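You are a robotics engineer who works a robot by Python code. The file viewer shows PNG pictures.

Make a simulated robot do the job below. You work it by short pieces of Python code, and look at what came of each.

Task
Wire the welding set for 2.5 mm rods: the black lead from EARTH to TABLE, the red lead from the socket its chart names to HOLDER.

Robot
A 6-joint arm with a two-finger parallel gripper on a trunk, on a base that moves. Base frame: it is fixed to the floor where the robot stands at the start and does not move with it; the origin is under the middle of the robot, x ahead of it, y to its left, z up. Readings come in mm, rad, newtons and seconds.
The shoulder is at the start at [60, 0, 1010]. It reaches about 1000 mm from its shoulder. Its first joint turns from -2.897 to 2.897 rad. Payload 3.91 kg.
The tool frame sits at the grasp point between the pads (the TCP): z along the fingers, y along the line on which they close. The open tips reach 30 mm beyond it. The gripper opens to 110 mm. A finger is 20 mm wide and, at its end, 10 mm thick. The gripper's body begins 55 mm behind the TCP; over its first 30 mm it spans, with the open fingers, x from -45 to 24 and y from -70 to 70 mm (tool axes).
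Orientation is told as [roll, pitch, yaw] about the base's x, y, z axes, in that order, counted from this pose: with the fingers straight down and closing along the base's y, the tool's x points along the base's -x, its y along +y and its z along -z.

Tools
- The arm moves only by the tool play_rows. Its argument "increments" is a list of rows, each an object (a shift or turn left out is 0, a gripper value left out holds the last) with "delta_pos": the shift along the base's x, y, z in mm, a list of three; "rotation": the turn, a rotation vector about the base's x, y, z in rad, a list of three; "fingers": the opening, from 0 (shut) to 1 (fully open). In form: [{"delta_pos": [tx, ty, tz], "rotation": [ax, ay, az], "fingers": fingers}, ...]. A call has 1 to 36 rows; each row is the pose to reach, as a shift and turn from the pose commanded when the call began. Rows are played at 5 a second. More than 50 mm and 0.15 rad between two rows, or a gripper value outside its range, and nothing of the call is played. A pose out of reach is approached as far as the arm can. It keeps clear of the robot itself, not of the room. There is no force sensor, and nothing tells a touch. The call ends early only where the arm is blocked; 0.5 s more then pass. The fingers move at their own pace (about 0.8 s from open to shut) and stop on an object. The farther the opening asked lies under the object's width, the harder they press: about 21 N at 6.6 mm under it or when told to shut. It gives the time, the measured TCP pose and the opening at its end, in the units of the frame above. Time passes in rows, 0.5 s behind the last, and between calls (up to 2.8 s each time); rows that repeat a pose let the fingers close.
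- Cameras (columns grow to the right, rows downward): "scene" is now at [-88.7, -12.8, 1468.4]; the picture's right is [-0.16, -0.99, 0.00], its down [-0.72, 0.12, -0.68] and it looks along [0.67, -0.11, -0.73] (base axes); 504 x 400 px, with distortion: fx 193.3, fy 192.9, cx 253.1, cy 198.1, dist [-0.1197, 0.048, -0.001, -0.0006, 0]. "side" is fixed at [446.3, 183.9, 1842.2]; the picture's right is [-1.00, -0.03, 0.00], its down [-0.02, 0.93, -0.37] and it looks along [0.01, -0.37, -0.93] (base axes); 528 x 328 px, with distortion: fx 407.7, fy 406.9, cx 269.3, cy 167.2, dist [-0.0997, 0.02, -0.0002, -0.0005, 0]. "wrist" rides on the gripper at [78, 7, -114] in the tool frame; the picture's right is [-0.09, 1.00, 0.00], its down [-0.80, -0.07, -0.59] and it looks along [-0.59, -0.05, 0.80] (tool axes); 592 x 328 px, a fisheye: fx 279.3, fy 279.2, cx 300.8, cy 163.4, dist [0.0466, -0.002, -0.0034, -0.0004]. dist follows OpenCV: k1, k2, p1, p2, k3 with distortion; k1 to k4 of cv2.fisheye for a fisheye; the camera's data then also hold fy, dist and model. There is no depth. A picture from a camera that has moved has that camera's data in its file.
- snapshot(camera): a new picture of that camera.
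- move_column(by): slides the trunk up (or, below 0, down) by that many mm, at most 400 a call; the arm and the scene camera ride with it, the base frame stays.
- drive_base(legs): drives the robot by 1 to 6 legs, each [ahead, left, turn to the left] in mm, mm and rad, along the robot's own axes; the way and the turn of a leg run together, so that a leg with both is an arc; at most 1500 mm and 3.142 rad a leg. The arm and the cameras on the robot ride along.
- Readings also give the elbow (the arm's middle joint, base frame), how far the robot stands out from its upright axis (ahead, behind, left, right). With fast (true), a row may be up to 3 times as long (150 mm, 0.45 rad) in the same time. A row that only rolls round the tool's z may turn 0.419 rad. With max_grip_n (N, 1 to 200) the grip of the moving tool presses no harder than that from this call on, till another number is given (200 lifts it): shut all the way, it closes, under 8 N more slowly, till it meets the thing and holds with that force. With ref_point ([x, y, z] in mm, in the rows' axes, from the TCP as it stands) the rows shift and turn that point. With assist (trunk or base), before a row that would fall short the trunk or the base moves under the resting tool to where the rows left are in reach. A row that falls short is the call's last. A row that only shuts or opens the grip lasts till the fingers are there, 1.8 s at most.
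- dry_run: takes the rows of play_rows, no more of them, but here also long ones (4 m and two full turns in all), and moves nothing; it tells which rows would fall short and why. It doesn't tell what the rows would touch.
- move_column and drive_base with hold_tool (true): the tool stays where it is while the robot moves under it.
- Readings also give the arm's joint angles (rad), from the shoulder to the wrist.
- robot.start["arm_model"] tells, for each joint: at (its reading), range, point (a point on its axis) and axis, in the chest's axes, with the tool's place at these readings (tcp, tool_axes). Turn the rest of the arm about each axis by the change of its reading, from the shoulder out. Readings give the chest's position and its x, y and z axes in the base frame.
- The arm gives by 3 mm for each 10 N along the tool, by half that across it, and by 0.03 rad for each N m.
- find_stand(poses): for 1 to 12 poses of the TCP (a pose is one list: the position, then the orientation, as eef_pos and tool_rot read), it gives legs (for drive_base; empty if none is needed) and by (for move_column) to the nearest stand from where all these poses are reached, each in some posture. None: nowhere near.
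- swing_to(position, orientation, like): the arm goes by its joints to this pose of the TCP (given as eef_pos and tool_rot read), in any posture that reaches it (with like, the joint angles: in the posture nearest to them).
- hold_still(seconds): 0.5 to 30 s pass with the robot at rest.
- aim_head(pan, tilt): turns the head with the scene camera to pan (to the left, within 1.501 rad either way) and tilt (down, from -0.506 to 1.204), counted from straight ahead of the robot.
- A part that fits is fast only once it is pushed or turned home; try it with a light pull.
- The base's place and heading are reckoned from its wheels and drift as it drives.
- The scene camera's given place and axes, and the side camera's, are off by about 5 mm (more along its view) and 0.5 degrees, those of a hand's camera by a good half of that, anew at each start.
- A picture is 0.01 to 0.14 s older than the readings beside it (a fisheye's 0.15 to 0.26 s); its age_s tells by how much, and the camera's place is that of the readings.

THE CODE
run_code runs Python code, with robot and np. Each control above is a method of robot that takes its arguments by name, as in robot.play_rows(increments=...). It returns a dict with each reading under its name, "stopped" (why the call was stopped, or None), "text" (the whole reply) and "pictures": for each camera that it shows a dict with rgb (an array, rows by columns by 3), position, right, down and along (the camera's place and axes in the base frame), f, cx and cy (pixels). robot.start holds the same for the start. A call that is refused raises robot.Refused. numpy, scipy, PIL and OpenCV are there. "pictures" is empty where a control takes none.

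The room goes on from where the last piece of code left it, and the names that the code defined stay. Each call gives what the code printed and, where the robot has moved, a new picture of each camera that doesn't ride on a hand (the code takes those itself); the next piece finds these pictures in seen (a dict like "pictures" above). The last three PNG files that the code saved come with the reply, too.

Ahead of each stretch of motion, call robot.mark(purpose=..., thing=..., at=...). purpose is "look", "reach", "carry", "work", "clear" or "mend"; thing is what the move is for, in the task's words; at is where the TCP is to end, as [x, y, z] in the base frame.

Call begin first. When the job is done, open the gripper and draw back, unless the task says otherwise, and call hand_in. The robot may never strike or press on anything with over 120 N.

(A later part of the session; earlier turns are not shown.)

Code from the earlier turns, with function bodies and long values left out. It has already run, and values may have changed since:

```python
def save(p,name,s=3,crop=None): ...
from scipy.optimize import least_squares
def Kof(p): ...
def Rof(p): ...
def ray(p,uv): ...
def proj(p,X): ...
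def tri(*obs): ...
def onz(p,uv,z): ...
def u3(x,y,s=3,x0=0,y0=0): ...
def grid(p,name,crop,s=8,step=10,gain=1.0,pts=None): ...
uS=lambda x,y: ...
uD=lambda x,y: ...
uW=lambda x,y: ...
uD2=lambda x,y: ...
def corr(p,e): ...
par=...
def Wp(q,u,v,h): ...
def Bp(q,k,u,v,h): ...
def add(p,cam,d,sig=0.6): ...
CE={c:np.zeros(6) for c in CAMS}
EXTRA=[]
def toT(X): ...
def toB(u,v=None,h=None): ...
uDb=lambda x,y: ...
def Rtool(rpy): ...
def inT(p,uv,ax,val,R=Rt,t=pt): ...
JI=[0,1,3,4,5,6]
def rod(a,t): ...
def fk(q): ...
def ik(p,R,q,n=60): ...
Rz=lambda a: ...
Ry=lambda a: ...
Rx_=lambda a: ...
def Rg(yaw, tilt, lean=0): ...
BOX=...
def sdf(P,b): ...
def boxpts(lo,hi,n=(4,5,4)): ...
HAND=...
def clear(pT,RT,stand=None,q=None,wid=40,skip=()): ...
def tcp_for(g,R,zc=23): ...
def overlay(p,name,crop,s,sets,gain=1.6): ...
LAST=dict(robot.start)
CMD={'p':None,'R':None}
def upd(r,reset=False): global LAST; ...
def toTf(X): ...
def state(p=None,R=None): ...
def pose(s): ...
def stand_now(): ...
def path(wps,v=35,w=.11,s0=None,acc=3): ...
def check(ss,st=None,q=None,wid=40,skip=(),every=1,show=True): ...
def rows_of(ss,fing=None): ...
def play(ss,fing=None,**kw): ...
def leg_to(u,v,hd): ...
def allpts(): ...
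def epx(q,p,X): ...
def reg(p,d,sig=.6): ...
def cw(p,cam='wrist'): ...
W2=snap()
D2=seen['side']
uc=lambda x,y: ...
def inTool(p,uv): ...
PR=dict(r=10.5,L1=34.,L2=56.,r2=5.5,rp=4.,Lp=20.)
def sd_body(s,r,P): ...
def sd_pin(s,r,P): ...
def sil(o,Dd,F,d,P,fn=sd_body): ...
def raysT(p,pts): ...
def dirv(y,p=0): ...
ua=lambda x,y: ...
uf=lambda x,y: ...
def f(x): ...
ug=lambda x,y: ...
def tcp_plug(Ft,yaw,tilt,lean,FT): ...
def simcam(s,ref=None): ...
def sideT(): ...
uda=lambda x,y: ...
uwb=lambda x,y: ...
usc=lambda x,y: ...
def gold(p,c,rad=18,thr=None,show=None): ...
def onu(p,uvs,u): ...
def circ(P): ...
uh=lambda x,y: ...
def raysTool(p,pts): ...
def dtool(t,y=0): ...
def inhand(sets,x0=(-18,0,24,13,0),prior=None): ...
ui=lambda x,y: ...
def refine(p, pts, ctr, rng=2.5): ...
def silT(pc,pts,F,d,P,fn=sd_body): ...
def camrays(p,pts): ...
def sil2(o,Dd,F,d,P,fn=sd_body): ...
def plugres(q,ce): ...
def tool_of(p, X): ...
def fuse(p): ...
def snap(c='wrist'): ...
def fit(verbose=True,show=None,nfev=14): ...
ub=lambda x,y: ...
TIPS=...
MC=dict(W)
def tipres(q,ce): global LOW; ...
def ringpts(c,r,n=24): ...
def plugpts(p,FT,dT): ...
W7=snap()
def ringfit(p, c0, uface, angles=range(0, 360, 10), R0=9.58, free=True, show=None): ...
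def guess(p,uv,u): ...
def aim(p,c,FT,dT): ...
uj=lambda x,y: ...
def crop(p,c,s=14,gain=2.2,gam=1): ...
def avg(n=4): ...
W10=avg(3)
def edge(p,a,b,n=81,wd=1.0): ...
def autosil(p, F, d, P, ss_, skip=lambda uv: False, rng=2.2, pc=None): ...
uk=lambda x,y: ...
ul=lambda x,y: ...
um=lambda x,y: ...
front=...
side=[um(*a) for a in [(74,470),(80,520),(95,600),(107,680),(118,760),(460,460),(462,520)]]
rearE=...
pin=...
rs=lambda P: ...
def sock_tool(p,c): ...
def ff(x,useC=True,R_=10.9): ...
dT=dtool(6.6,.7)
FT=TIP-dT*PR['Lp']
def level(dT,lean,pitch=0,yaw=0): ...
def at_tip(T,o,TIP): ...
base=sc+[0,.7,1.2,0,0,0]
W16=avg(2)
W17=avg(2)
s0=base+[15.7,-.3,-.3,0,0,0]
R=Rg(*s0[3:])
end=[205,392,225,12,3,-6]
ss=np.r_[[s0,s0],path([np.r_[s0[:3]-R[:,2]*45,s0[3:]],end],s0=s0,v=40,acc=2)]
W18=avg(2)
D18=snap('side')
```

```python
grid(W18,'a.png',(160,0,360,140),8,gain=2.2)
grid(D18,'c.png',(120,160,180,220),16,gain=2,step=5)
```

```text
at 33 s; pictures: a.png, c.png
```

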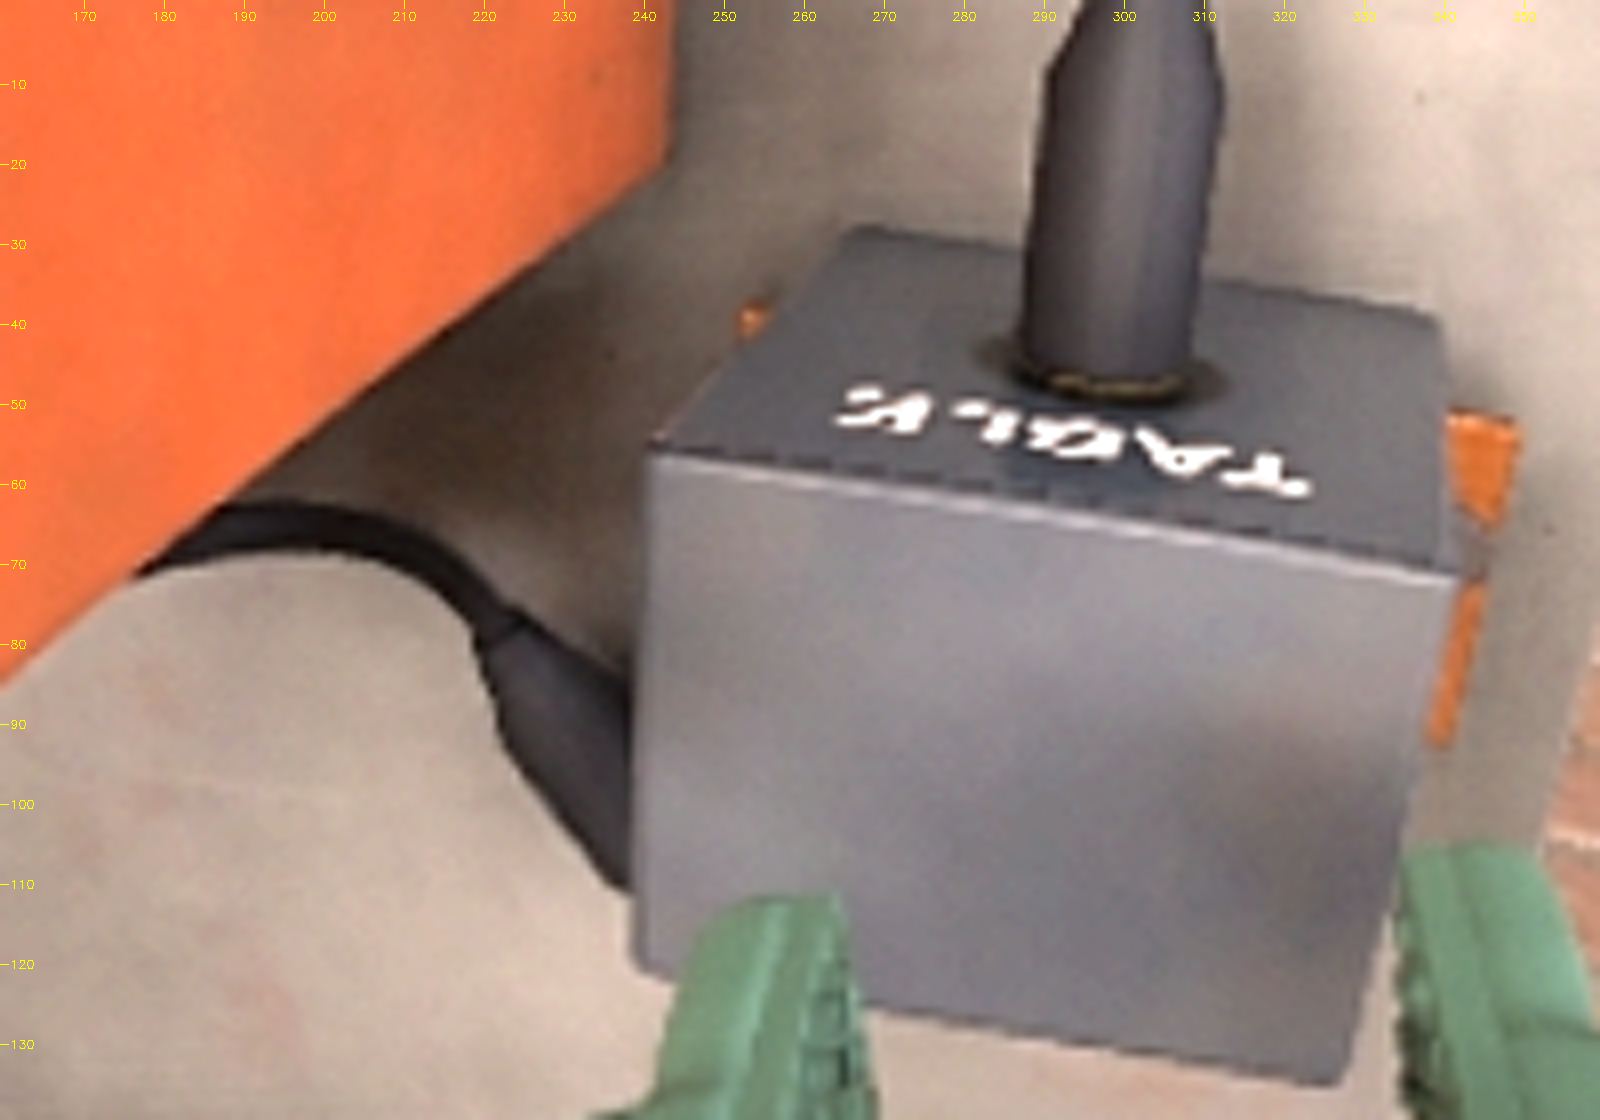

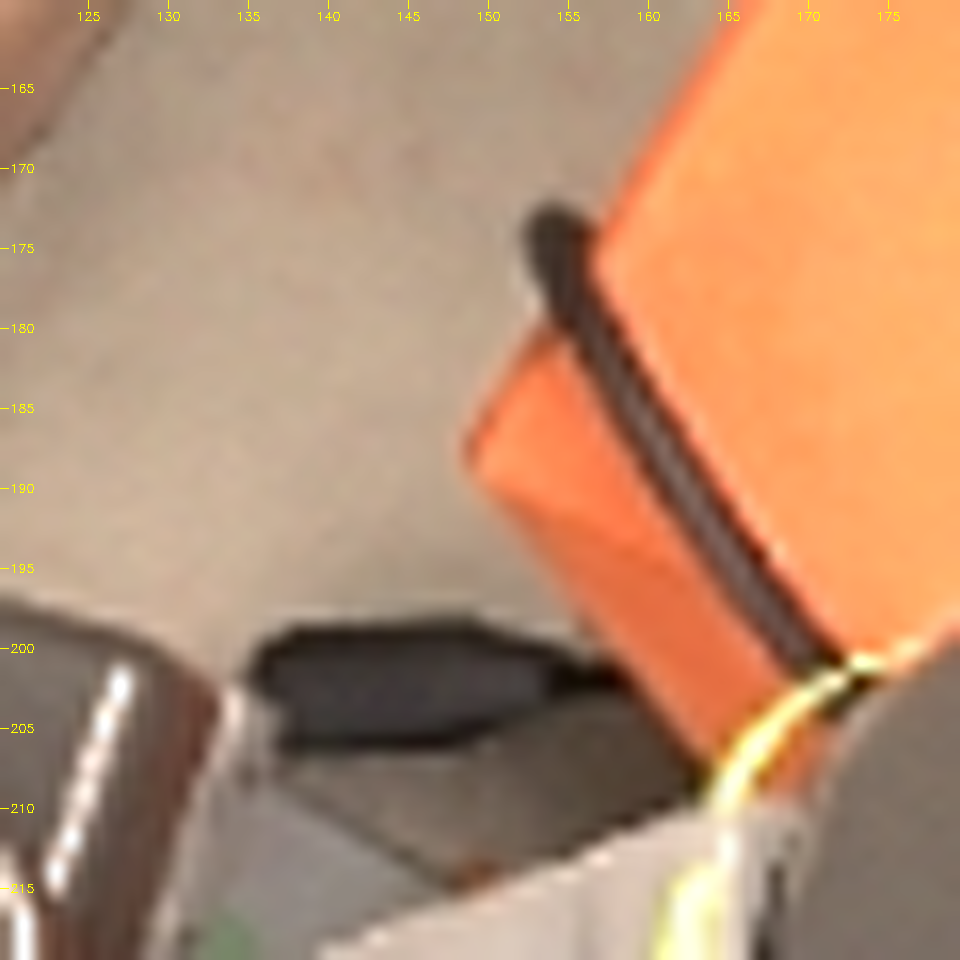

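```python
pcM=corr(MC,CE['wrist'])
def gap(FT,dT,y,r=9.58):
    up=np.cross([0,1.,0],dT);up*=-np.sign(up[2]);gs=np.linspace(-5,20,101);ys=proj(pcM,[FT+dT*g+up*r for g in gs])[:,1];return round(float(np.interp(y,ys,gs)),1)
print('gaps',[(gap(FT,dT,a),gap(FT,dT,b,15.7)) for a,b in ((181.6,189.7),(176.6,184.7),(168.5,176.5))])
un=lambda x,y:u3(x,y,8,160,0);uo=lambda x,y:u3(x,y,16,120,160)
reg(W18,dict(wBLb=un(668,163),TFRb=un(850,224),TFLb=un(1438,314),TFRt=un(645,443),TFLt=un(1462,572),TBRt=un(630,968),TBLt=un(1342,1087),wBLt=u3(248,484)),.7)
reg(W7,dict(sT=(304,181.5)),.3);reg(W10,dict(sT=(306.2,177.3)),.3)
keep=dict(par);EXTRA[:]=[lambda q,ce:list(((proj(corr(MC,ce['wrist']),[[sx*q['tx'],y+np.sign(y)*q['tg'],q['tz']] for p,uv,y,sx in TIPS])-np.array([t[1] for t in TIPS]))).ravel())+[(q['tz']-28.5)/1.5]]
for k in ['Nu','Nv','Ny','Mu','Mv','My','Gu','Gv','Gy','pL1','pL2','pr2','prp','pLp','eb']: par.pop(k)
sB=pose(state(CMD['p'],CMD['R']))
fit(show=['ox','oy','zt','th','Tu','Tv','Th','hs','TH','tz','fh','Wd','Dp','H'])
Ds=sideT()
def raysG(pc,pts): return toTf(pc['position']),np.array([Rz(-par['th'])@ray(pc,u)[1] for u in pts])
def lying(sets,x0,extra=None,pri=None):
    RS_=[(raysG(pc,b),sg,sd_pin if pn else sd_body) for pc,b,sg,pn in sets]
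    def f(x):
        F=x[:3];d=dirv(x[3],x[4]);r=[]
        for b,sg,fn in RS_: r+=list(sil(*b,F,d,PR,fn)/sg)
        if extra: r+=list(extra(F,d))
        return np.array(r)
    so=least_squares(f,np.array(x0,float),loss='soft_l1',jac=lambda x:np.array([(f(x+e*.15)-f(x-e*.15))/.3 for e in np.eye(5)]).T)
    x=so.x;d=dirv(x[3],x[4]);print('F,yaw,pitch',x.round(1),'sd',np.sqrt(np.diag(np.linalg.inv(so.jac.T@so.jac))).round(1),'rms',so.fun.std().round(2),'shoulder',(x[:3]-d*PR['L1']).round(1),'rear',(x[:3]-d*PR['L2']).round(1));return x
bw=[un(*a) for a in [(476,655),(490,705),(503,748),(545,800),(590,852),(625,892),(530,612),(575,645),(625,678)]]
bs=[uo(*a) for a in [(300,628),(380,624),(465,616),(530,642),(290,752),(380,752),(460,747),(530,718),(252,665)]]
ex=lambda F,d:np.r_[(proj(cw(W18),toB(F-d*PR['L2']))-un(497,626))/.7,(proj(Ds,toB(F-d*PR['L2']))-uo(552,678))/.7]
X2=lying([(cw(W18),bw,.6,0),(Ds,bs,1.3,0)],[315,295,11,35,0],ex)
cabw=[un(*a) for a in [(440,575),(380,540),(300,526),(200,535),(150,565)]]
print([toT(onz(cw(W18),a,par['zt']+h)) for a,h in zip(cabw,(10,15,25,40,50))])
print('apex',toT(tri((Ds,uo(555,235)),(cw(W18),u3(60,515)))[0]))
```

```text
gaps [(12.3, 12.5), (8.1, 8.3), (1.6, 1.7)]
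{'ox': (384.8, 1.3), 'oy': (-262.0, 1.6), 'zt': (802.3, 1.4), 'th': (-0.433, 0.004), 'Wd': (297.9, 1.0), 'Dp': (196.8, 0.9), 'H': (266.4, 1.1), 'hs': (57.4, 1.4), 'Tu': (204.4, 1.0), 'Tv': (371.3, 1.2), 'Th': (58.3, 0.8), 'TH': (107.4, 0.8), 'fh': (0.8, 2.1), 'tz': (27.7, 1.4)}
[-0.1787  0.6134  1.2382 -0.0038  0.0013 -0.0001] [0.4301 0.8516 1.433  0.002  0.0024 0.0023]
rms 0.6840459082134085
21 side tFR [-1.5 -0.7]
48 wrist tFL [ 0.3 -2.1]
F,yaw,pitch [312.9 300.7   5.8  23.1 -21.9] sd [1.4 1.1 2.4 1.7 2.1] rms 0.61 shoulder [284.3 288.4  18.2] rear [265.5 280.4  26.4]
[array([265.4, 264.7,  10. ]), array([258.1, 256.5,  15. ]), array([252.6, 247.3,  25. ]), array([249. , 237.4,  40. ]), array([250.1, 233.9,  50. ])]
apex [194.6 270.3 283.8]
at 33 s; pictures: none, as the robot has not moved
```

```python
for i,c in enumerate([(235,262,55),(222,258,90),(214,258,130),(210,260,170),(208,262,210),(206,266,250),(197,270,280),(175,285,280),(150,300,265),(125,308,220),(105,315,170)]):
    BOX['cab%d'%i]=(np.array(c)-[8,8,20 if 0<i<6 or i>8 else 8],np.array(c)+[8,8,20 if 0<i<6 or i>8 else 8])
HAND['body']=(np.r_[boxpts([-24,-58,-135],[24,58,-55],(7,13,9)),boxpts([-45,-58,-135],[-24,20,-55],(3,7,7))],0)
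d2=dirv(23,-20);g2=np.array([313,301,10.])-d2*24;print(g2)
for yaw in (25,35,45):
    for lean in (14,18,22):
        for tilt in (0,5):
            R=Rg(yaw,tilt,lean);tg=tcp_for(g2,R,20);q,e,o=clear(tg,R,stand_now(),LAST['joint angles'],36)
            low=(np.array([[x,y,28] for x in(-10,10) for y in(-26,26)])@R.T+tg)[:,2].min()
            print(yaw,lean,tilt,q[JI].round(2),round(low,1),{k:x for k,x in o.items() if x[0]<40})
```

```text
[292.24020116 292.1879882   18.20848344]
25 14 0 [-0.24  1.17  1.12  0.3   0.92 -0.39] 4.2 {'body': (3, 'TABLE'), 'cam': (2, 'cab2'), 'fing': (12, 'TABLE'), 'fore': (5, 'cab6')}
25 14 5 [-0.23  1.15  1.18  0.36  0.81 -0.44] 3.3 {'body': (3, 'TABLE'), 'cam': (-7, 'cab2'), 'neck': (35, 'cab2'), 'fing': (12, 'TABLE'), 'fore': (-2, 'cab6'), 'wrist': (38, 'cab4')}
25 18 0 [-0.21  1.19  1.09  0.37  0.97 -0.45] 2.6 {'body': (8, 'TABLE'), 'cam': (6, 'cab2'), 'fing': (12, 'TABLE'), 'fore': (8, 'cab6')}
25 18 5 [-0.2   1.16  1.15  0.43  0.87 -0.51] 1.8 {'body': (9, 'TABLE'), 'cam': (-2, 'welder'), 'neck': (39, 'cab2'), 'fing': (11, 'TABLE'), 'fore': (3, 'cab6')}
25 22 0 [-0.18  1.2   1.06  0.44  1.03 -0.51] 1.1 {'body': (14, 'TABLE'), 'cam': (10, 'cab2'), 'fing': (12, 'TABLE'), 'fore': (11, 'cab6'), 'wrist': (37, 'wallB')}
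25 22 5 [-0.17  1.17  1.12  0.5   0.93 -0.57] 0.3 {'body': (14, 'TABLE'), 'cam': (1, 'welder'), 'fing': (11, 'TABLE'), 'fore': (8, 'cab6')}
35 14 0 [-0.24  1.19  1.09  0.28  0.98 -0.54] 4.2 {'body': (4, 'TABLE'), 'cam': (9, 'cab2'), 'fing': (12, 'TABLE'), 'fore': (7, 'cab6')}
35 14 5 [-0.23  1.16  1.15  0.34  0.87 -0.6 ] 3.3 {'body': (3, 'TABLE'), 'cam': (4, 'welder'), 'fing': (12, 'TABLE'), 'fore': (2, 'cab6')}
35 18 0 [-0.22  1.2   1.05  0.34  1.04 -0.59] 2.6 {'body': (8, 'TABLE'), 'cam': (15, 'cab2'), 'fing': (11, 'TABLE'), 'fore': (9, 'cab6'), 'wrist': (38, 'wallB')}
35 18 5 [-0.2   1.18  1.11  0.4   0.94 -0.65] 1.8 {'body': (8, 'TABLE'), 'cam': (8, 'welder'), 'fing': (12, 'TABLE'), 'fore': (7, 'cab6')}
35 22 0 [-0.19  1.22  1.01  0.39  1.1  -0.63] 1.1 {'body': (14, 'TABLE'), 'cam': (23, 'welder'), 'neck': (32, 'wallB'), 'fing': (11, 'TABLE'), 'fore': (12, 'cab6'), 'wrist': (27, 'wallB')}
35 22 5 [-0.18  1.2   1.07  0.46  1.01 -0.69] 0.3 {'body': (14, 'TABLE'), 'cam': (13, 'welder'), 'fing': (12, 'TABLE'), 'fore': (10, 'cab6')}
45 14 0 [-0.25  1.2   1.06  0.25  1.02 -0.68] 4.2 {'body': (2, 'TABLE'), 'cam': (20, 'cab2'), 'fing': (9, 'TABLE'), 'fore': (8, 'cab6'), 'wrist': (38, 'wallB')}
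45 14 5 [-0.23  1.18  1.11  0.32  0.93 -0.74] 3.3 {'body': (1, 'TABLE'), 'cam': (16, 'welder'), 'fing': (9, 'TABLE'), 'fore': (6, 'cab6')}
45 18 0 [-0.23  1.22  1.01  0.3   1.1  -0.72] 2.6 {'body': (7, 'TABLE'), 'cam': (28, 'cab2'), 'neck': (32, 'wallB'), 'fing': (9, 'TABLE'), 'fore': (11, 'cab6'), 'wrist': (28, 'wallB')}
45 18 5 [-0.21  1.2   1.07  0.37  1.01 -0.78] 1.8 {'body': (7, 'TABLE'), 'cam': (21, 'welder'), 'fing': (9, 'TABLE'), 'fore': (9, 'cab6')}
45 22 0 [-0.21  1.24  0.97  0.35  1.17 -0.75] 1.1 {'body': (12, 'wallB'), 'cam': (36, 'welder'), 'neck': (21, 'wallB'), 'fing': (9, 'TABLE'), 'fore': (13, 'cab6'), 'wrist': (18, 'wallB')}
45 22 5 [-0.19  1.22  1.02  0.41  1.09 -0.81] 0.3 {'body': (13, 'TABLE'), 'cam': (27, 'welder'), 'neck': (35, 'wallB'), 'fing': (9, 'TABLE'), 'fore': (12, 'cab6'), 'wrist': (28, 'wallB')}
at 33 s; pictures: none, as the robot has not moved
```

```python
Dq=dict(Ds);Dq['rgb']=D2['rgb']
for a in [(378,640),(462,662),(388,692),(475,737),(500,622),(535,700)]: print(a,inT(Ds,uc(*a),0,-45,W2['Rt'],W2['tcp']),inT(Ds,uc(*a),0,-20,W2['Rt'],W2['tcp']))
tp=lambda P:np.array(P,float)@W2['Rt'].T+W2['tcp']
overlay(Dq,'a.png',(90,110,180,170),14,[(tp([[-45,y,-55] for y in range(-70,71,10)]),(0,255,255)),(tp([[-45,y,-85] for y in range(-70,71,10)]),(255,0,255)),(tp([[-10,y,28] for y in (-21,21)]),(255,255,0)),(tp([[-21,y,-55] for y in range(-60,61,10)]),(255,0,0))],gain=2)
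o3=[33,3,20];R=Rg(*o3);tg=tcp_for(g2,R,19);pre=tg-R[:,2]*85;print(tg,pre)
ss=path([[290,365,235,20,3,2],[322,300,215,31,3,14],np.r_[pre,o3]],v=38)
check(ss,wid=40,every=1)
print(proj(simcam(ss[-1],W18),[toB(313,301,10),toB(265,280,29)]))
```

```text
(378, 640) [-45.  -10.1 -97.8] [-20.  -39.8 -57. ]
(462, 662) [ -45.    19.3 -102. ] [-20.   -8.6 -61.4]
(388, 692) [-45.  -14.5 -72.5] [-20.  -44.5 -30.1]
(475, 737) [-45.   13.4 -65.4] [-20.  -14.8 -22.5]
(500, 622) [ -45.    38.7 -127.9] [-20.   12.2 -89.1]
(535, 700) [-45.   41.7 -96. ] [-20.   15.3 -55.1]
[294.94066371 286.20387502  36.03817473] [307.02168037 259.43284238 115.80258313]
0 [217. 392. 227.  13.   3.  -5.] [-0.59  0.76  1.38 -0.12  0.99  0.43]  {}
1 [241. 387. 231.  15.   3.  -4.] [-0.54  0.79  1.3  -0.09  1.02  0.33]  {}
2 [277. 374. 235.  18.   3.  -0.] [-0.47  0.83  1.19 -0.01  1.07  0.16]  {}
3 [300. 354. 234.  22.   3.   4.] [-0.4   0.86  1.12  0.08  1.11 -0.03]  {}
4 [313. 331. 228.  27.   3.   9.] [-0.33  0.89  1.06  0.17  1.16 -0.2 ]  {'body': (33, 'wallB')}
5 [322. 303. 217.  31.   3.  14.] [-0.25  0.93  1.02  0.26  1.22 -0.37]  {'body': (15, 'wallB'), 'cam': (33, 'cab6'), 'wrist': (31, 'wallB')}
6 [321. 280. 187.  32.   3.  17.] [-0.2   0.98  1.02  0.32  1.22 -0.48]  {'body': (11, 'wallB'), 'neck': (29, 'wallB'), 'fore': (33, 'wallB'), 'wrist': (26, 'wallB')}
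7 [316. 267. 152.  33.   3.  19.] [-0.17  1.03  1.03  0.35  1.19 -0.55]  {'body': (14, 'wallB'), 'cam': (32, 'welder'), 'neck': (30, 'wallB'), 'fore': (30, 'wallB'), 'wrist': (27, 'wallB')}
8 [310. 262. 128.  33.   3.  20.] [-0.15  1.06  1.05  0.37  1.16 -0.58]  {'body': (18, 'wallB'), 'cam': (27, 'welder'), 'neck': (34, 'wallB'), 'fore': (31, 'wallB'), 'wrist': (29, 'wallB')}
9 [307. 259. 116.  33.   3.  20.] [-0.15  1.07  1.06  0.38  1.13 -0.6 ]  {'body': (21, 'wallB'), 'cam': (24, 'welder'), 'fore': (33, 'wallB'), 'wrist': (31, 'wallB')}
min {'body': (11, 'wallB', 6), 'cam': (24, 'welder', 9), 'neck': (29, 'wallB', 6), 'fing': (37, 'TABLE', 9), 'fore': (30, 'wallB', 7), 'wrist': (26, 'wallB', 6)}
[[295.48727264 100.177009  ]
 [308.26379281  46.13168761]]
at 33 s; pictures: a.png
```

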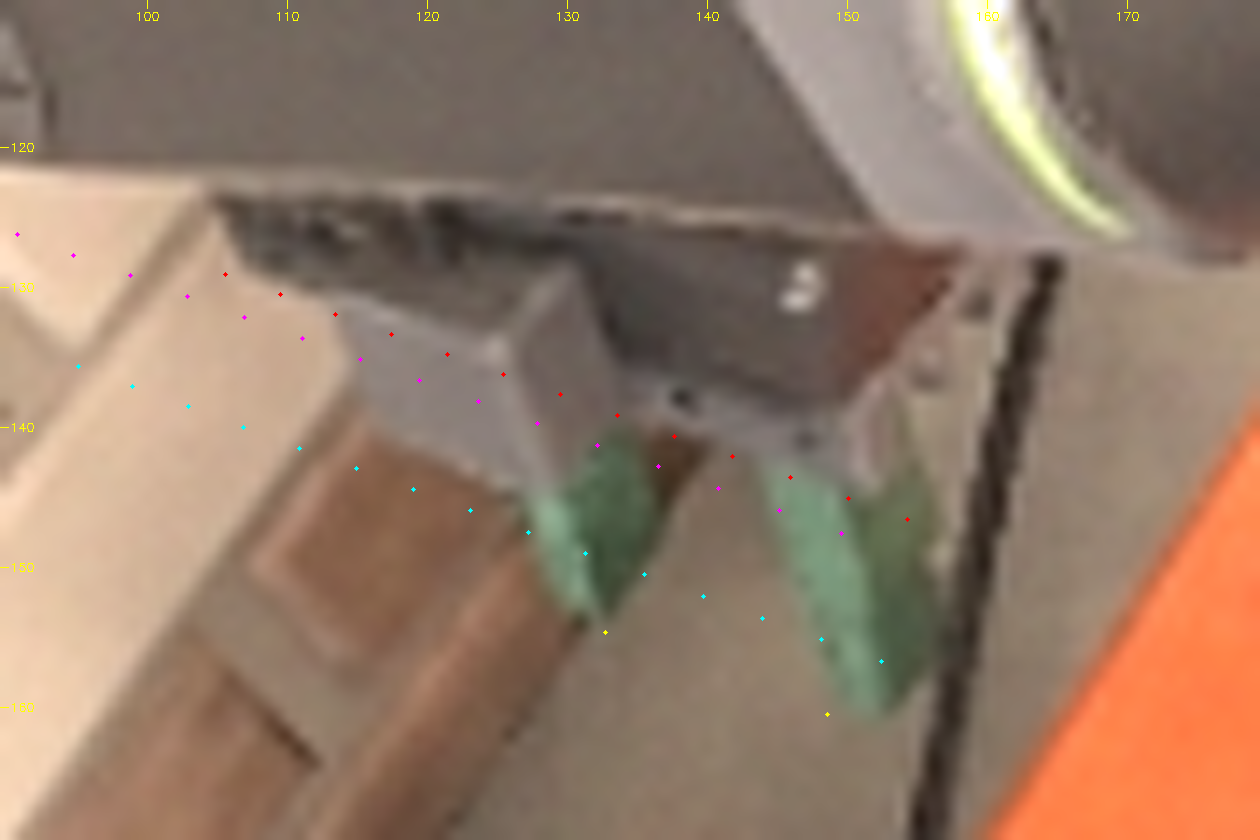

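```python
HAND['body']=(np.r_[boxpts([-23,-57,-135],[24,57,-55],(7,13,9)),boxpts([-45,-18,-104],[-23,18,-65],(3,5,5))],0)
ss=path([[282,365,235,20,3,2],[315,300,212,31,3,14],np.r_[pre,o3]],v=38)
check(ss,wid=40,show=False)
robot.mark(purpose='reach',thing='black lead, second plug',at=toB(tg).round().tolist())
play(ss,.37)
_=snap();W19=avg(3);D19=snap('side')
grid(W19,'w.png',(0,0,592,328),3,step=20,gain=1.4,pts=proj(cw(W19),allpts()))
grid(W19,'a.png',(250,10,360,130),10,gain=2)
```

```text
min {'body': (36, 'wallB', 7), 'cam': (24, 'welder', 9), 'neck': (34, 'wallB', 7), 'fing': (37, 'TABLE', 8), 'fore': (33, 'wallB', 8), 'wrist': (30, 'wallB', 8)}
t 35.3 stopped None state [306.4 257.5 115.8  32.8   2.9  19.7] err [-0.6 -2.   0.  -0.2 -0.1 -0.3] w 41.0 q [-0.148, 1.063, 0.0, 1.072, 0.372, 1.129, -0.597] chest [140.8, 28.8, 1114.9]
at 35 s; pictures: scene, side, w.png, a.png
```

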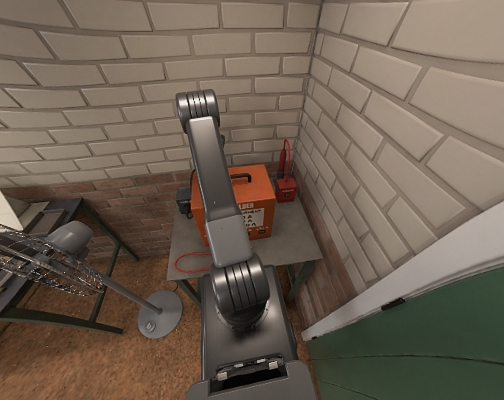

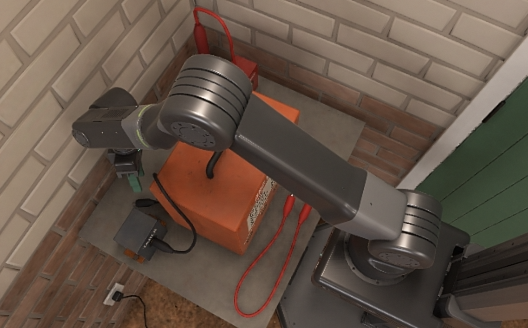

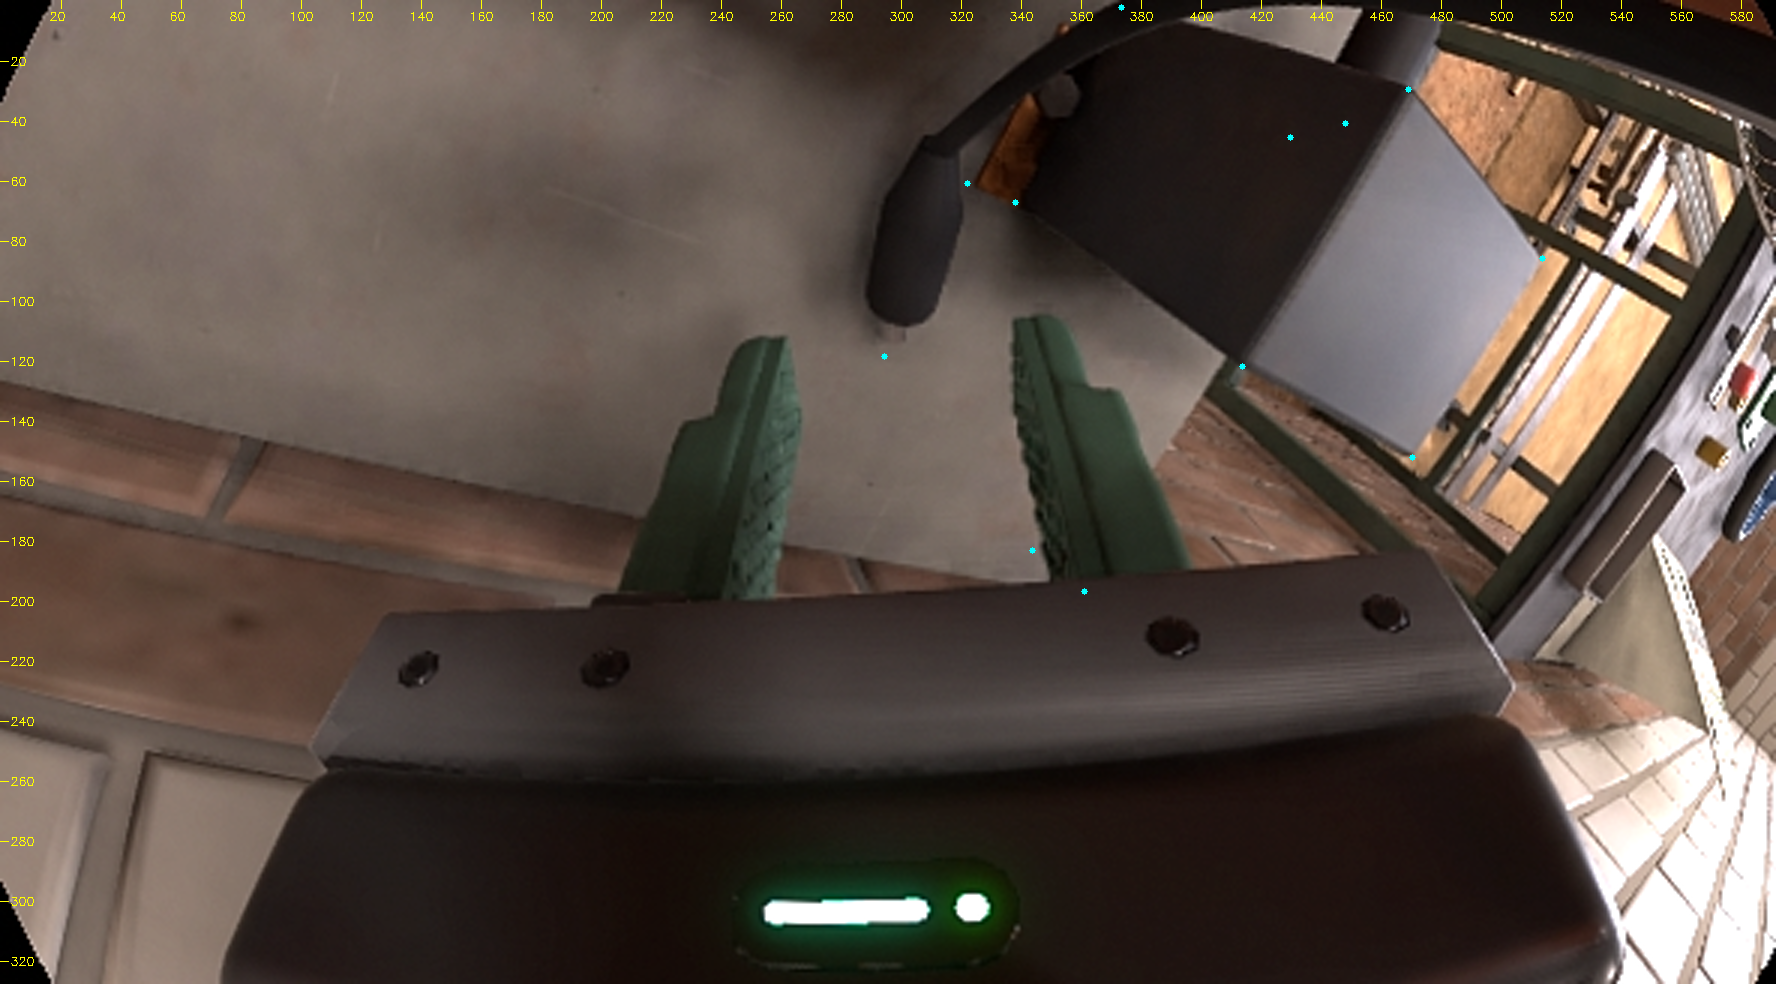

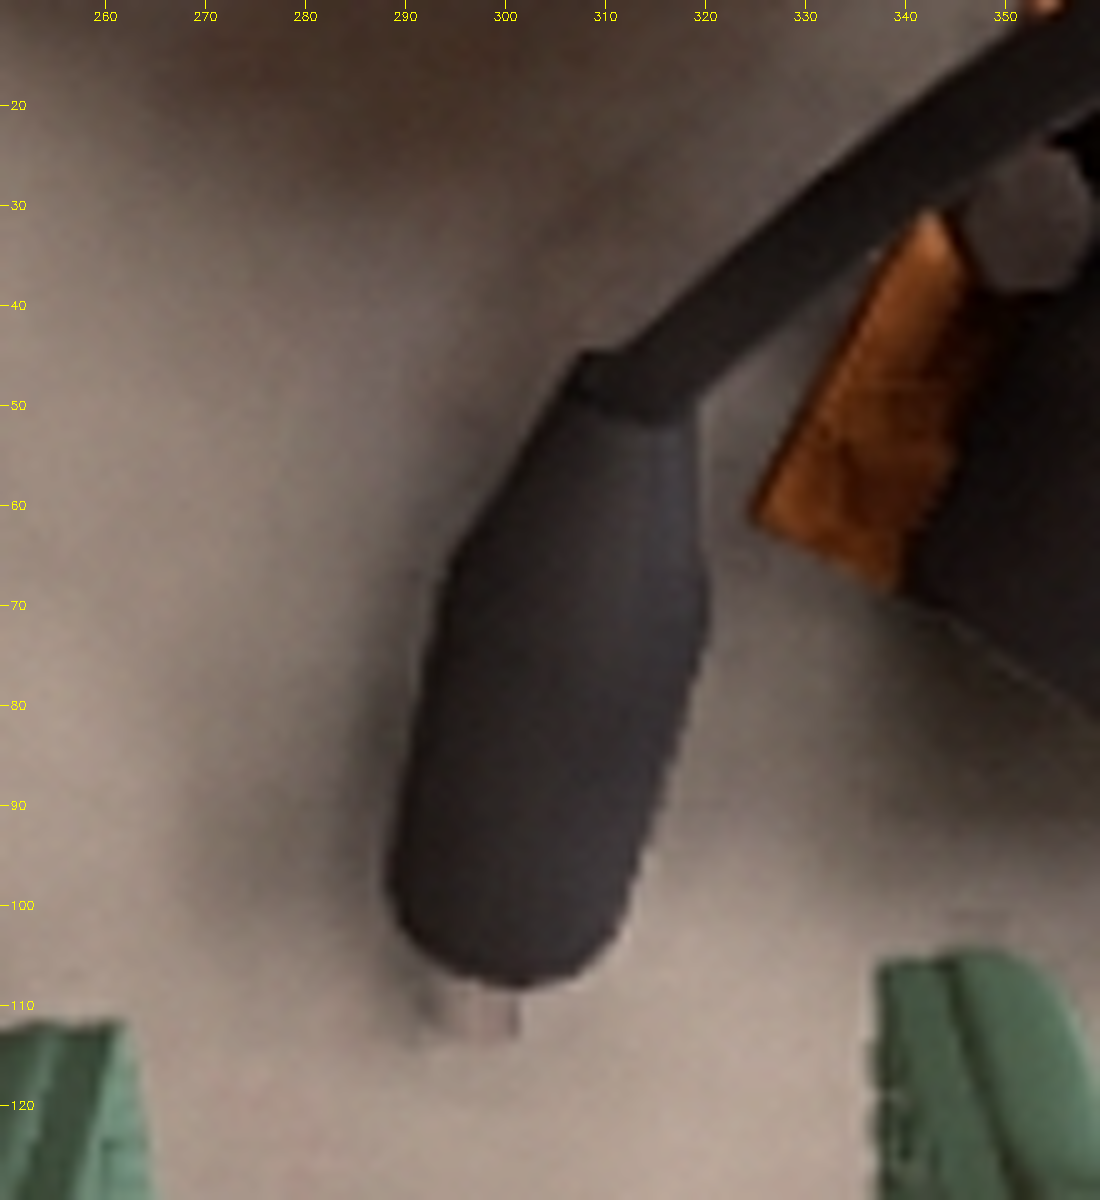

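```python
up_=lambda x,y:u3(x,y,10,250,10)
reg(W19,dict(TBRb=up_(897,594),TFRt=u3(1408,88),TFLt=u3(1541,258),TBLt=u3(1413,455),TBRt=u3(1240,367)),.8)
fit(show=['ox','oy','zt','th','Tu','Tv','Th','tz'])
b19=[up_(*a) for a in [(560,385),(510,470),(450,560),(430,650),(405,780),(386,880),(405,935),(460,975),(520,990),(580,975),(625,925),(660,800),(690,690),(710,600),(700,500),(698,420),(590,352)]]
p19=[up_(*a) for a in [(522,1010),(516,1038),(470,1045)]]
ex=lambda F,d:np.r_[(proj(cw(W18),toB(F-d*PR['L2']))-un(497,626))/1.,(proj(Ds,toB(F-d*PR['L2']))-uo(552,678))/.7,(proj(cw(W19),toB(F-d*PR['L2']))-up_(635,385))/1.]
Ds=sideT()
X2=lying([(cw(W18),bw,.6,0),(Ds,bs,1.5,0),(cw(W19),b19,.4,0),(cw(W19),p19,.5,1)],X2,ex)
grid(W19,'a.png',(330,0,592,70),6,gain=4)
grid(D19,'c.png',(100,120,220,270),7,gain=1.6)
```

```text
{'ox': (384.8, 1.3), 'oy': (-261.9, 1.5), 'zt': (802.8, 1.3), 'th': (-0.432, 0.004), 'Tu': (204.4, 1.0), 'Tv': (371.3, 1.1), 'Th': (58.0, 0.8), 'tz': (27.6, 1.4)}
[-0.1239  0.7084  0.9526 -0.0037  0.001  -0.0002] [0.4055 0.8289 1.38   0.002  0.0022 0.0021]
rms 0.6941387765122284
21 side tFR [-1.5 -0.7]
48 wrist tFL [ 0.3 -2.1]
F,yaw,pitch [311.4 301.6   8.2  23.8 -21.2] sd [0.2 0.3 0.5 0.4 0.6] rms 0.64 shoulder [282.8 289.   20.3] rear [264.1 280.7  28.3]
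at 35 s; pictures: a.png, c.png
```

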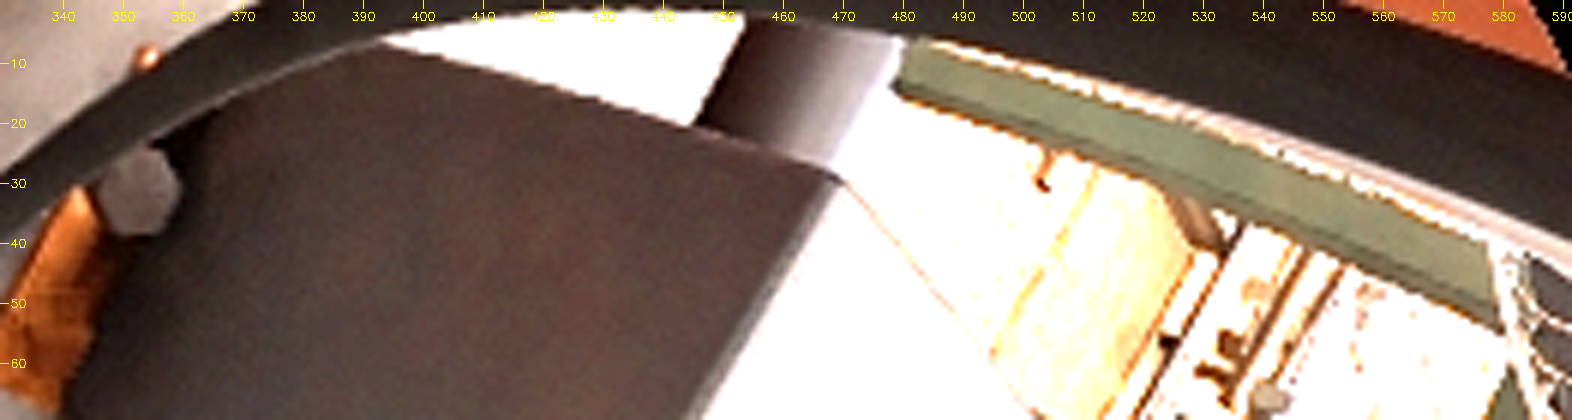

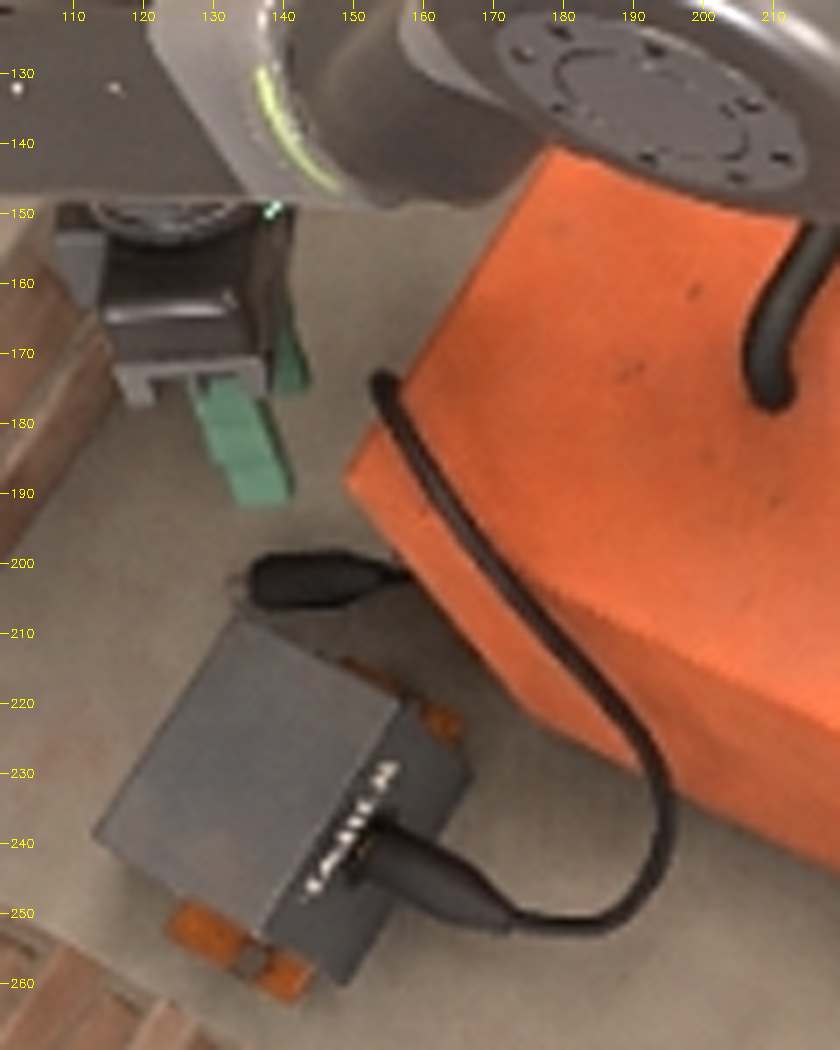

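```python
for k in [k for k in BOX if k.startswith('cab')]: BOX.pop(k)
cabp=[]
for uv,dist in (((340,25),185),((365,10),165),((400,-3),145),((460,-7),118),((520,3),100),((560,16),93),((590,27),92)):
    o,Dd=raysT(W19,[uv]);cabp.append(o+Dd[0]*dist)
print(np.array(cabp).round())
for i,c in enumerate(cabp+[np.array([197,270,283.])]): BOX['cab%d'%i]=(c-[6,6,10],c+[6,6,10])
d2=dirv(*X2[3:]);g2=X2[:3]+[0,0,.7]-d2*23;o3=[31,3,20];R=Rg(*o3);tg=tcp_for(g2,R,18.5)
print('F in tool',(R.T@(X2[:3]-tg)).round(1),'d',(R.T@d2).round(2),'low',(np.array([[x,y,28] for x in(-10,10) for y in(-28,28)])@R.T+tg)[:,2].min().round(1))
ss=path([np.r_[tg+[.4,1.5,0],o3]],v=25,acc=2);check(ss,wid=41)
```

```text
[[242. 275.  59.]
 [229. 272.  82.]
 [218. 270. 108.]
 [213. 266. 144.]
 [212. 262. 172.]
 [213. 262. 186.]
 [212. 263. 195.]]
F in tool [-20.8  -5.6  27.2] d [-0.91 -0.23  0.35] low -1.8
0 [306. 263. 105.  33.   3.  20.] [-0.16  1.08  1.07  0.38  1.11 -0.6 ]  {'cam': (22, 'welder'), 'fing': (33, 'TABLE'), 'wrist': (33, 'wallB')}
1 [302. 270.  85.  32.   3.  20.] [-0.17  1.11  1.08  0.39  1.07 -0.59]  {'cam': (19, 'welder'), 'fing': (26, 'TABLE')}
2 [299. 278.  65.  32.   3.  20.] [-0.18  1.14  1.08  0.4   1.03 -0.59]  {'cam': (15, 'welder'), 'fing': (19, 'TABLE'), 'fore': (26, 'cab7')}
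3 [296. 285.  45.  31.   3.  20.] [-0.19  1.17  1.09  0.41  1.   -0.59]  {'body': (16, 'TABLE'), 'cam': (11, 'welder'), 'fing': (13, 'TABLE'), 'fore': (11, 'cab7')}
4 [295. 289.  35.  31.   3.  20.] [-0.2   1.19  1.08  0.42  0.98 -0.59]  {'body': (10, 'TABLE'), 'cam': (10, 'welder'), 'fing': (9, 'TABLE'), 'fore': (5, 'cab7')}
min {'body': (10, 'TABLE', 4), 'cam': (10, 'welder', 4), 'neck': (39, 'wallB', 0), 'fing': (9, 'TABLE', 4), 'fore': (5, 'cab7', 4), 'wrist': (33, 'wallB', 0)}
at 35 s; pictures: none, as the robot has not moved
```

```python
tg=tcp_for(g2,R,20);sg=np.r_[tg+[.4,1.5,0],o3]
ss=path([sg],v=25,acc=2)
play(ss,.33)
W20=snap();grid(W20,'a.png',(220,20,400,205),6,gain=2)
```

```text
t 37.4 stopped None state [293.8 287.4  36.6  31.4   3.1  20.2] err [-1.  -0.6  0.6  0.4  0.1  0.2] w 36.9 q [-0.195, 1.182, 0.0, 1.091, 0.424, 0.983, -0.6] chest [140.9, 28.9, 1114.9]
at 37 s; pictures: scene, side, a.png
```

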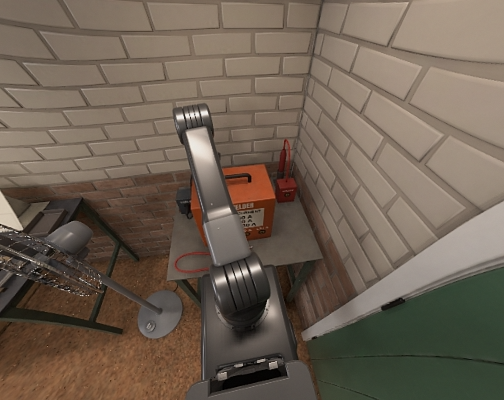

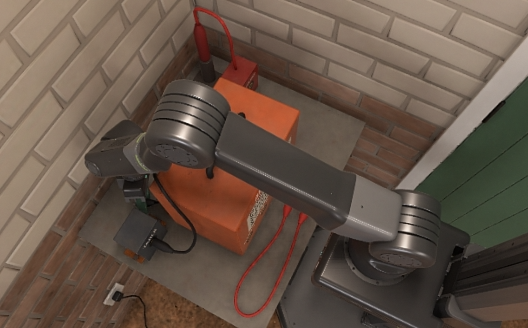

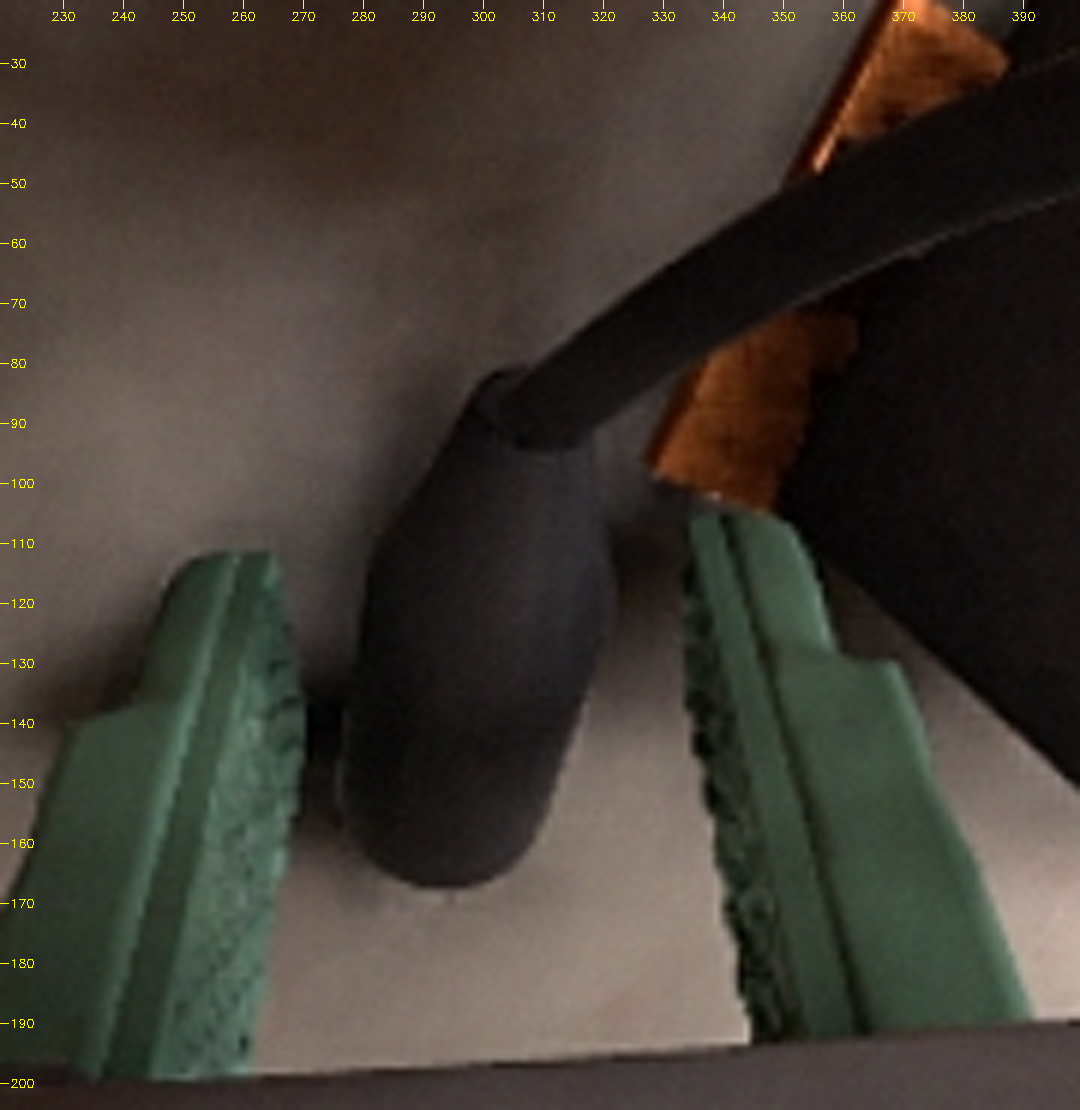

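```python
play([sg],0.0)
_=snap();W21=avg(3);grid(W21,'a.png',(240,50,380,205),7,gain=2.5)
```

```text
t 38.2 stopped None state [293.9 287.7  36.7  30.9   3.1  20.2] err [-0.9 -0.3  0.7 -0.1  0.1  0.2] w 21.3 q [-0.197, 1.182, 0.0, 1.093, 0.424, 0.979, -0.59] chest [141.0, 28.9, 1114.9]
at 38 s; pictures: scene, side, a.png
```

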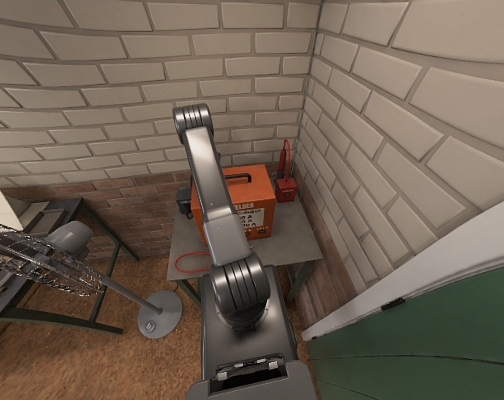

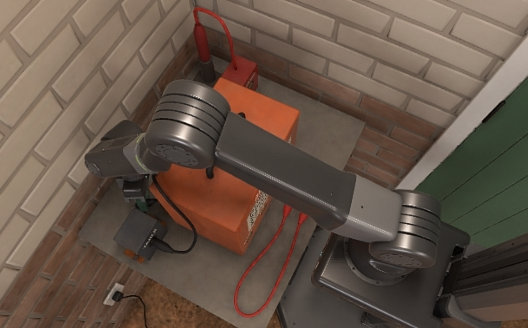

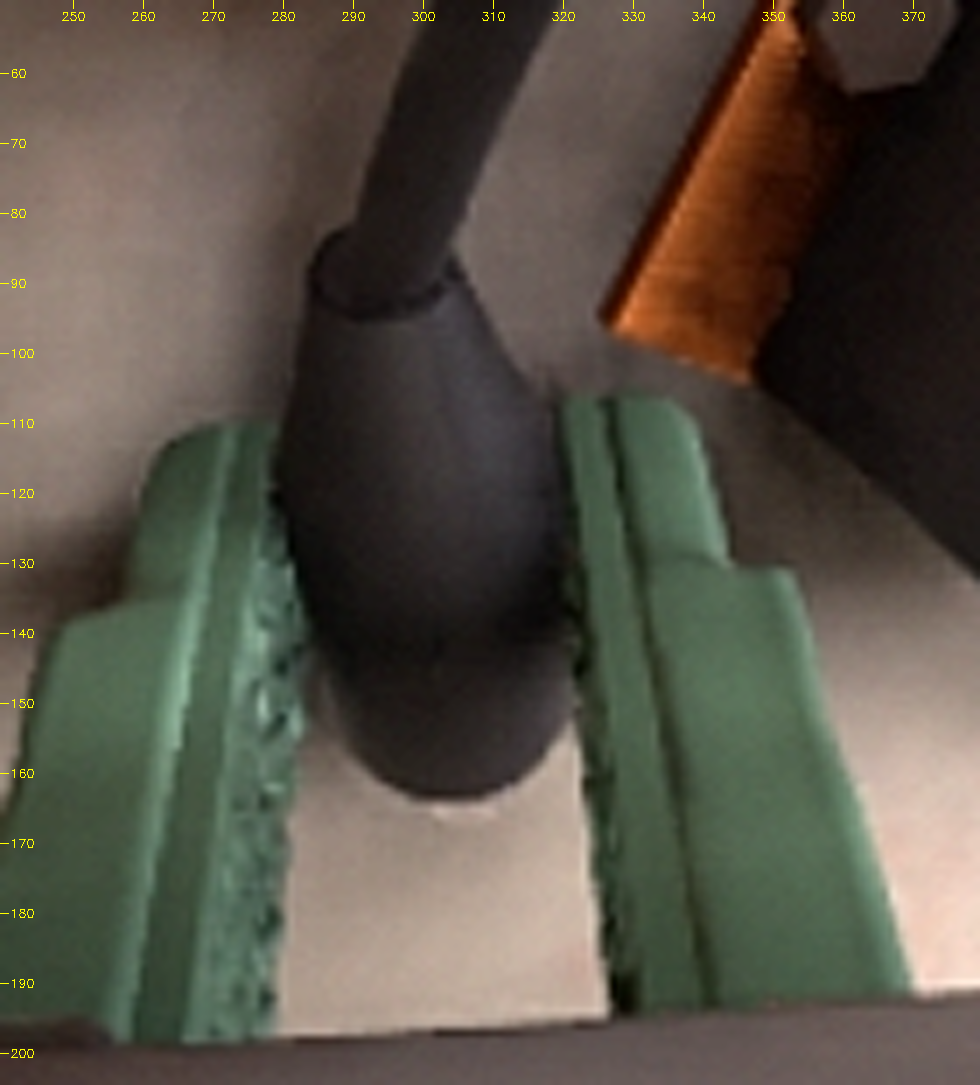

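```python
def inhand2(body,rearE=(),pin=(),x0=(-20,0,28,22,0),sb=.3):
    pc=corr(MC,CE['wrist']);o_=pc['position'];rs=lambda P:np.array([ray(pc,u)[1] for u in P]).reshape(-1,3)
    Db,Dr,Dp=rs(body),rs(rearE),rs(pin)
    def g(x):
        F=x[:3];d=dtool(x[3],x[4]);r=list(sil(o_,Db,F,d,PR)/sb)
        if len(Dp): r+=list(sil(o_,Dp,F,d,PR,sd_pin)/.3)
        if len(Dr):
            c=F-d*PR['L2'];X=o_+Dr*(((c-o_)@d)/(Dr@d))[:,None];r+=list((np.linalg.norm(X-c,axis=1)-PR['r2'])/.35)
        return np.array(r)
    so=least_squares(g,np.array(x0,float),loss='soft_l1',jac=lambda x:np.array([(g(x+e*.1)-g(x-e*.1))/.2 for e in np.eye(5)]).T);x=so.x;d=dtool(x[3],x[4])
    print('in hand',x.round(1),'sd',np.sqrt(np.diag(np.linalg.inv(so.jac.T@so.jac))).round(1),'rms',so.fun.std().round(2),'tip',(x[:3]+d*PR['Lp']).round(1),'shoulder',(x[:3]-d*PR['L1']).round(1));return x[:3],d
uq=lambda x,y:u3(x,y,7,240,50)
print('check on first plug');inhand2(front+side,rearE,pin,(-16,0,18,5,0))
FT,dT=inhand2([uq(*a) for a in [(273,470),(283,550),(345,690),(362,745),(400,785),(450,801),(505,790),(550,748),(568,710),(565,480),(553,430)]],[uq(*a) for a in [(308,285),(322,245),(345,230),(335,310),(380,320),(425,308),(455,280)]])
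```

```text
check on first plug
in hand [-15.5   0.3  17.1   5.    0.7] sd [0.4 0.1 0.5 0.6 0.2] rms 0.5 tip [-31.8   0.5  18.5] shoulder [17.8 -0.1 14.2]
in hand [-19.1   0.9  30.1  26.4   1.3] sd [1.2 0.3 1.5 0.8 0.5] rms 1.41 tip [-33.7   1.3  37.3] shoulder [10.9  0.1 15.2]
at 38 s; pictures: none, as the robot has not moved
```

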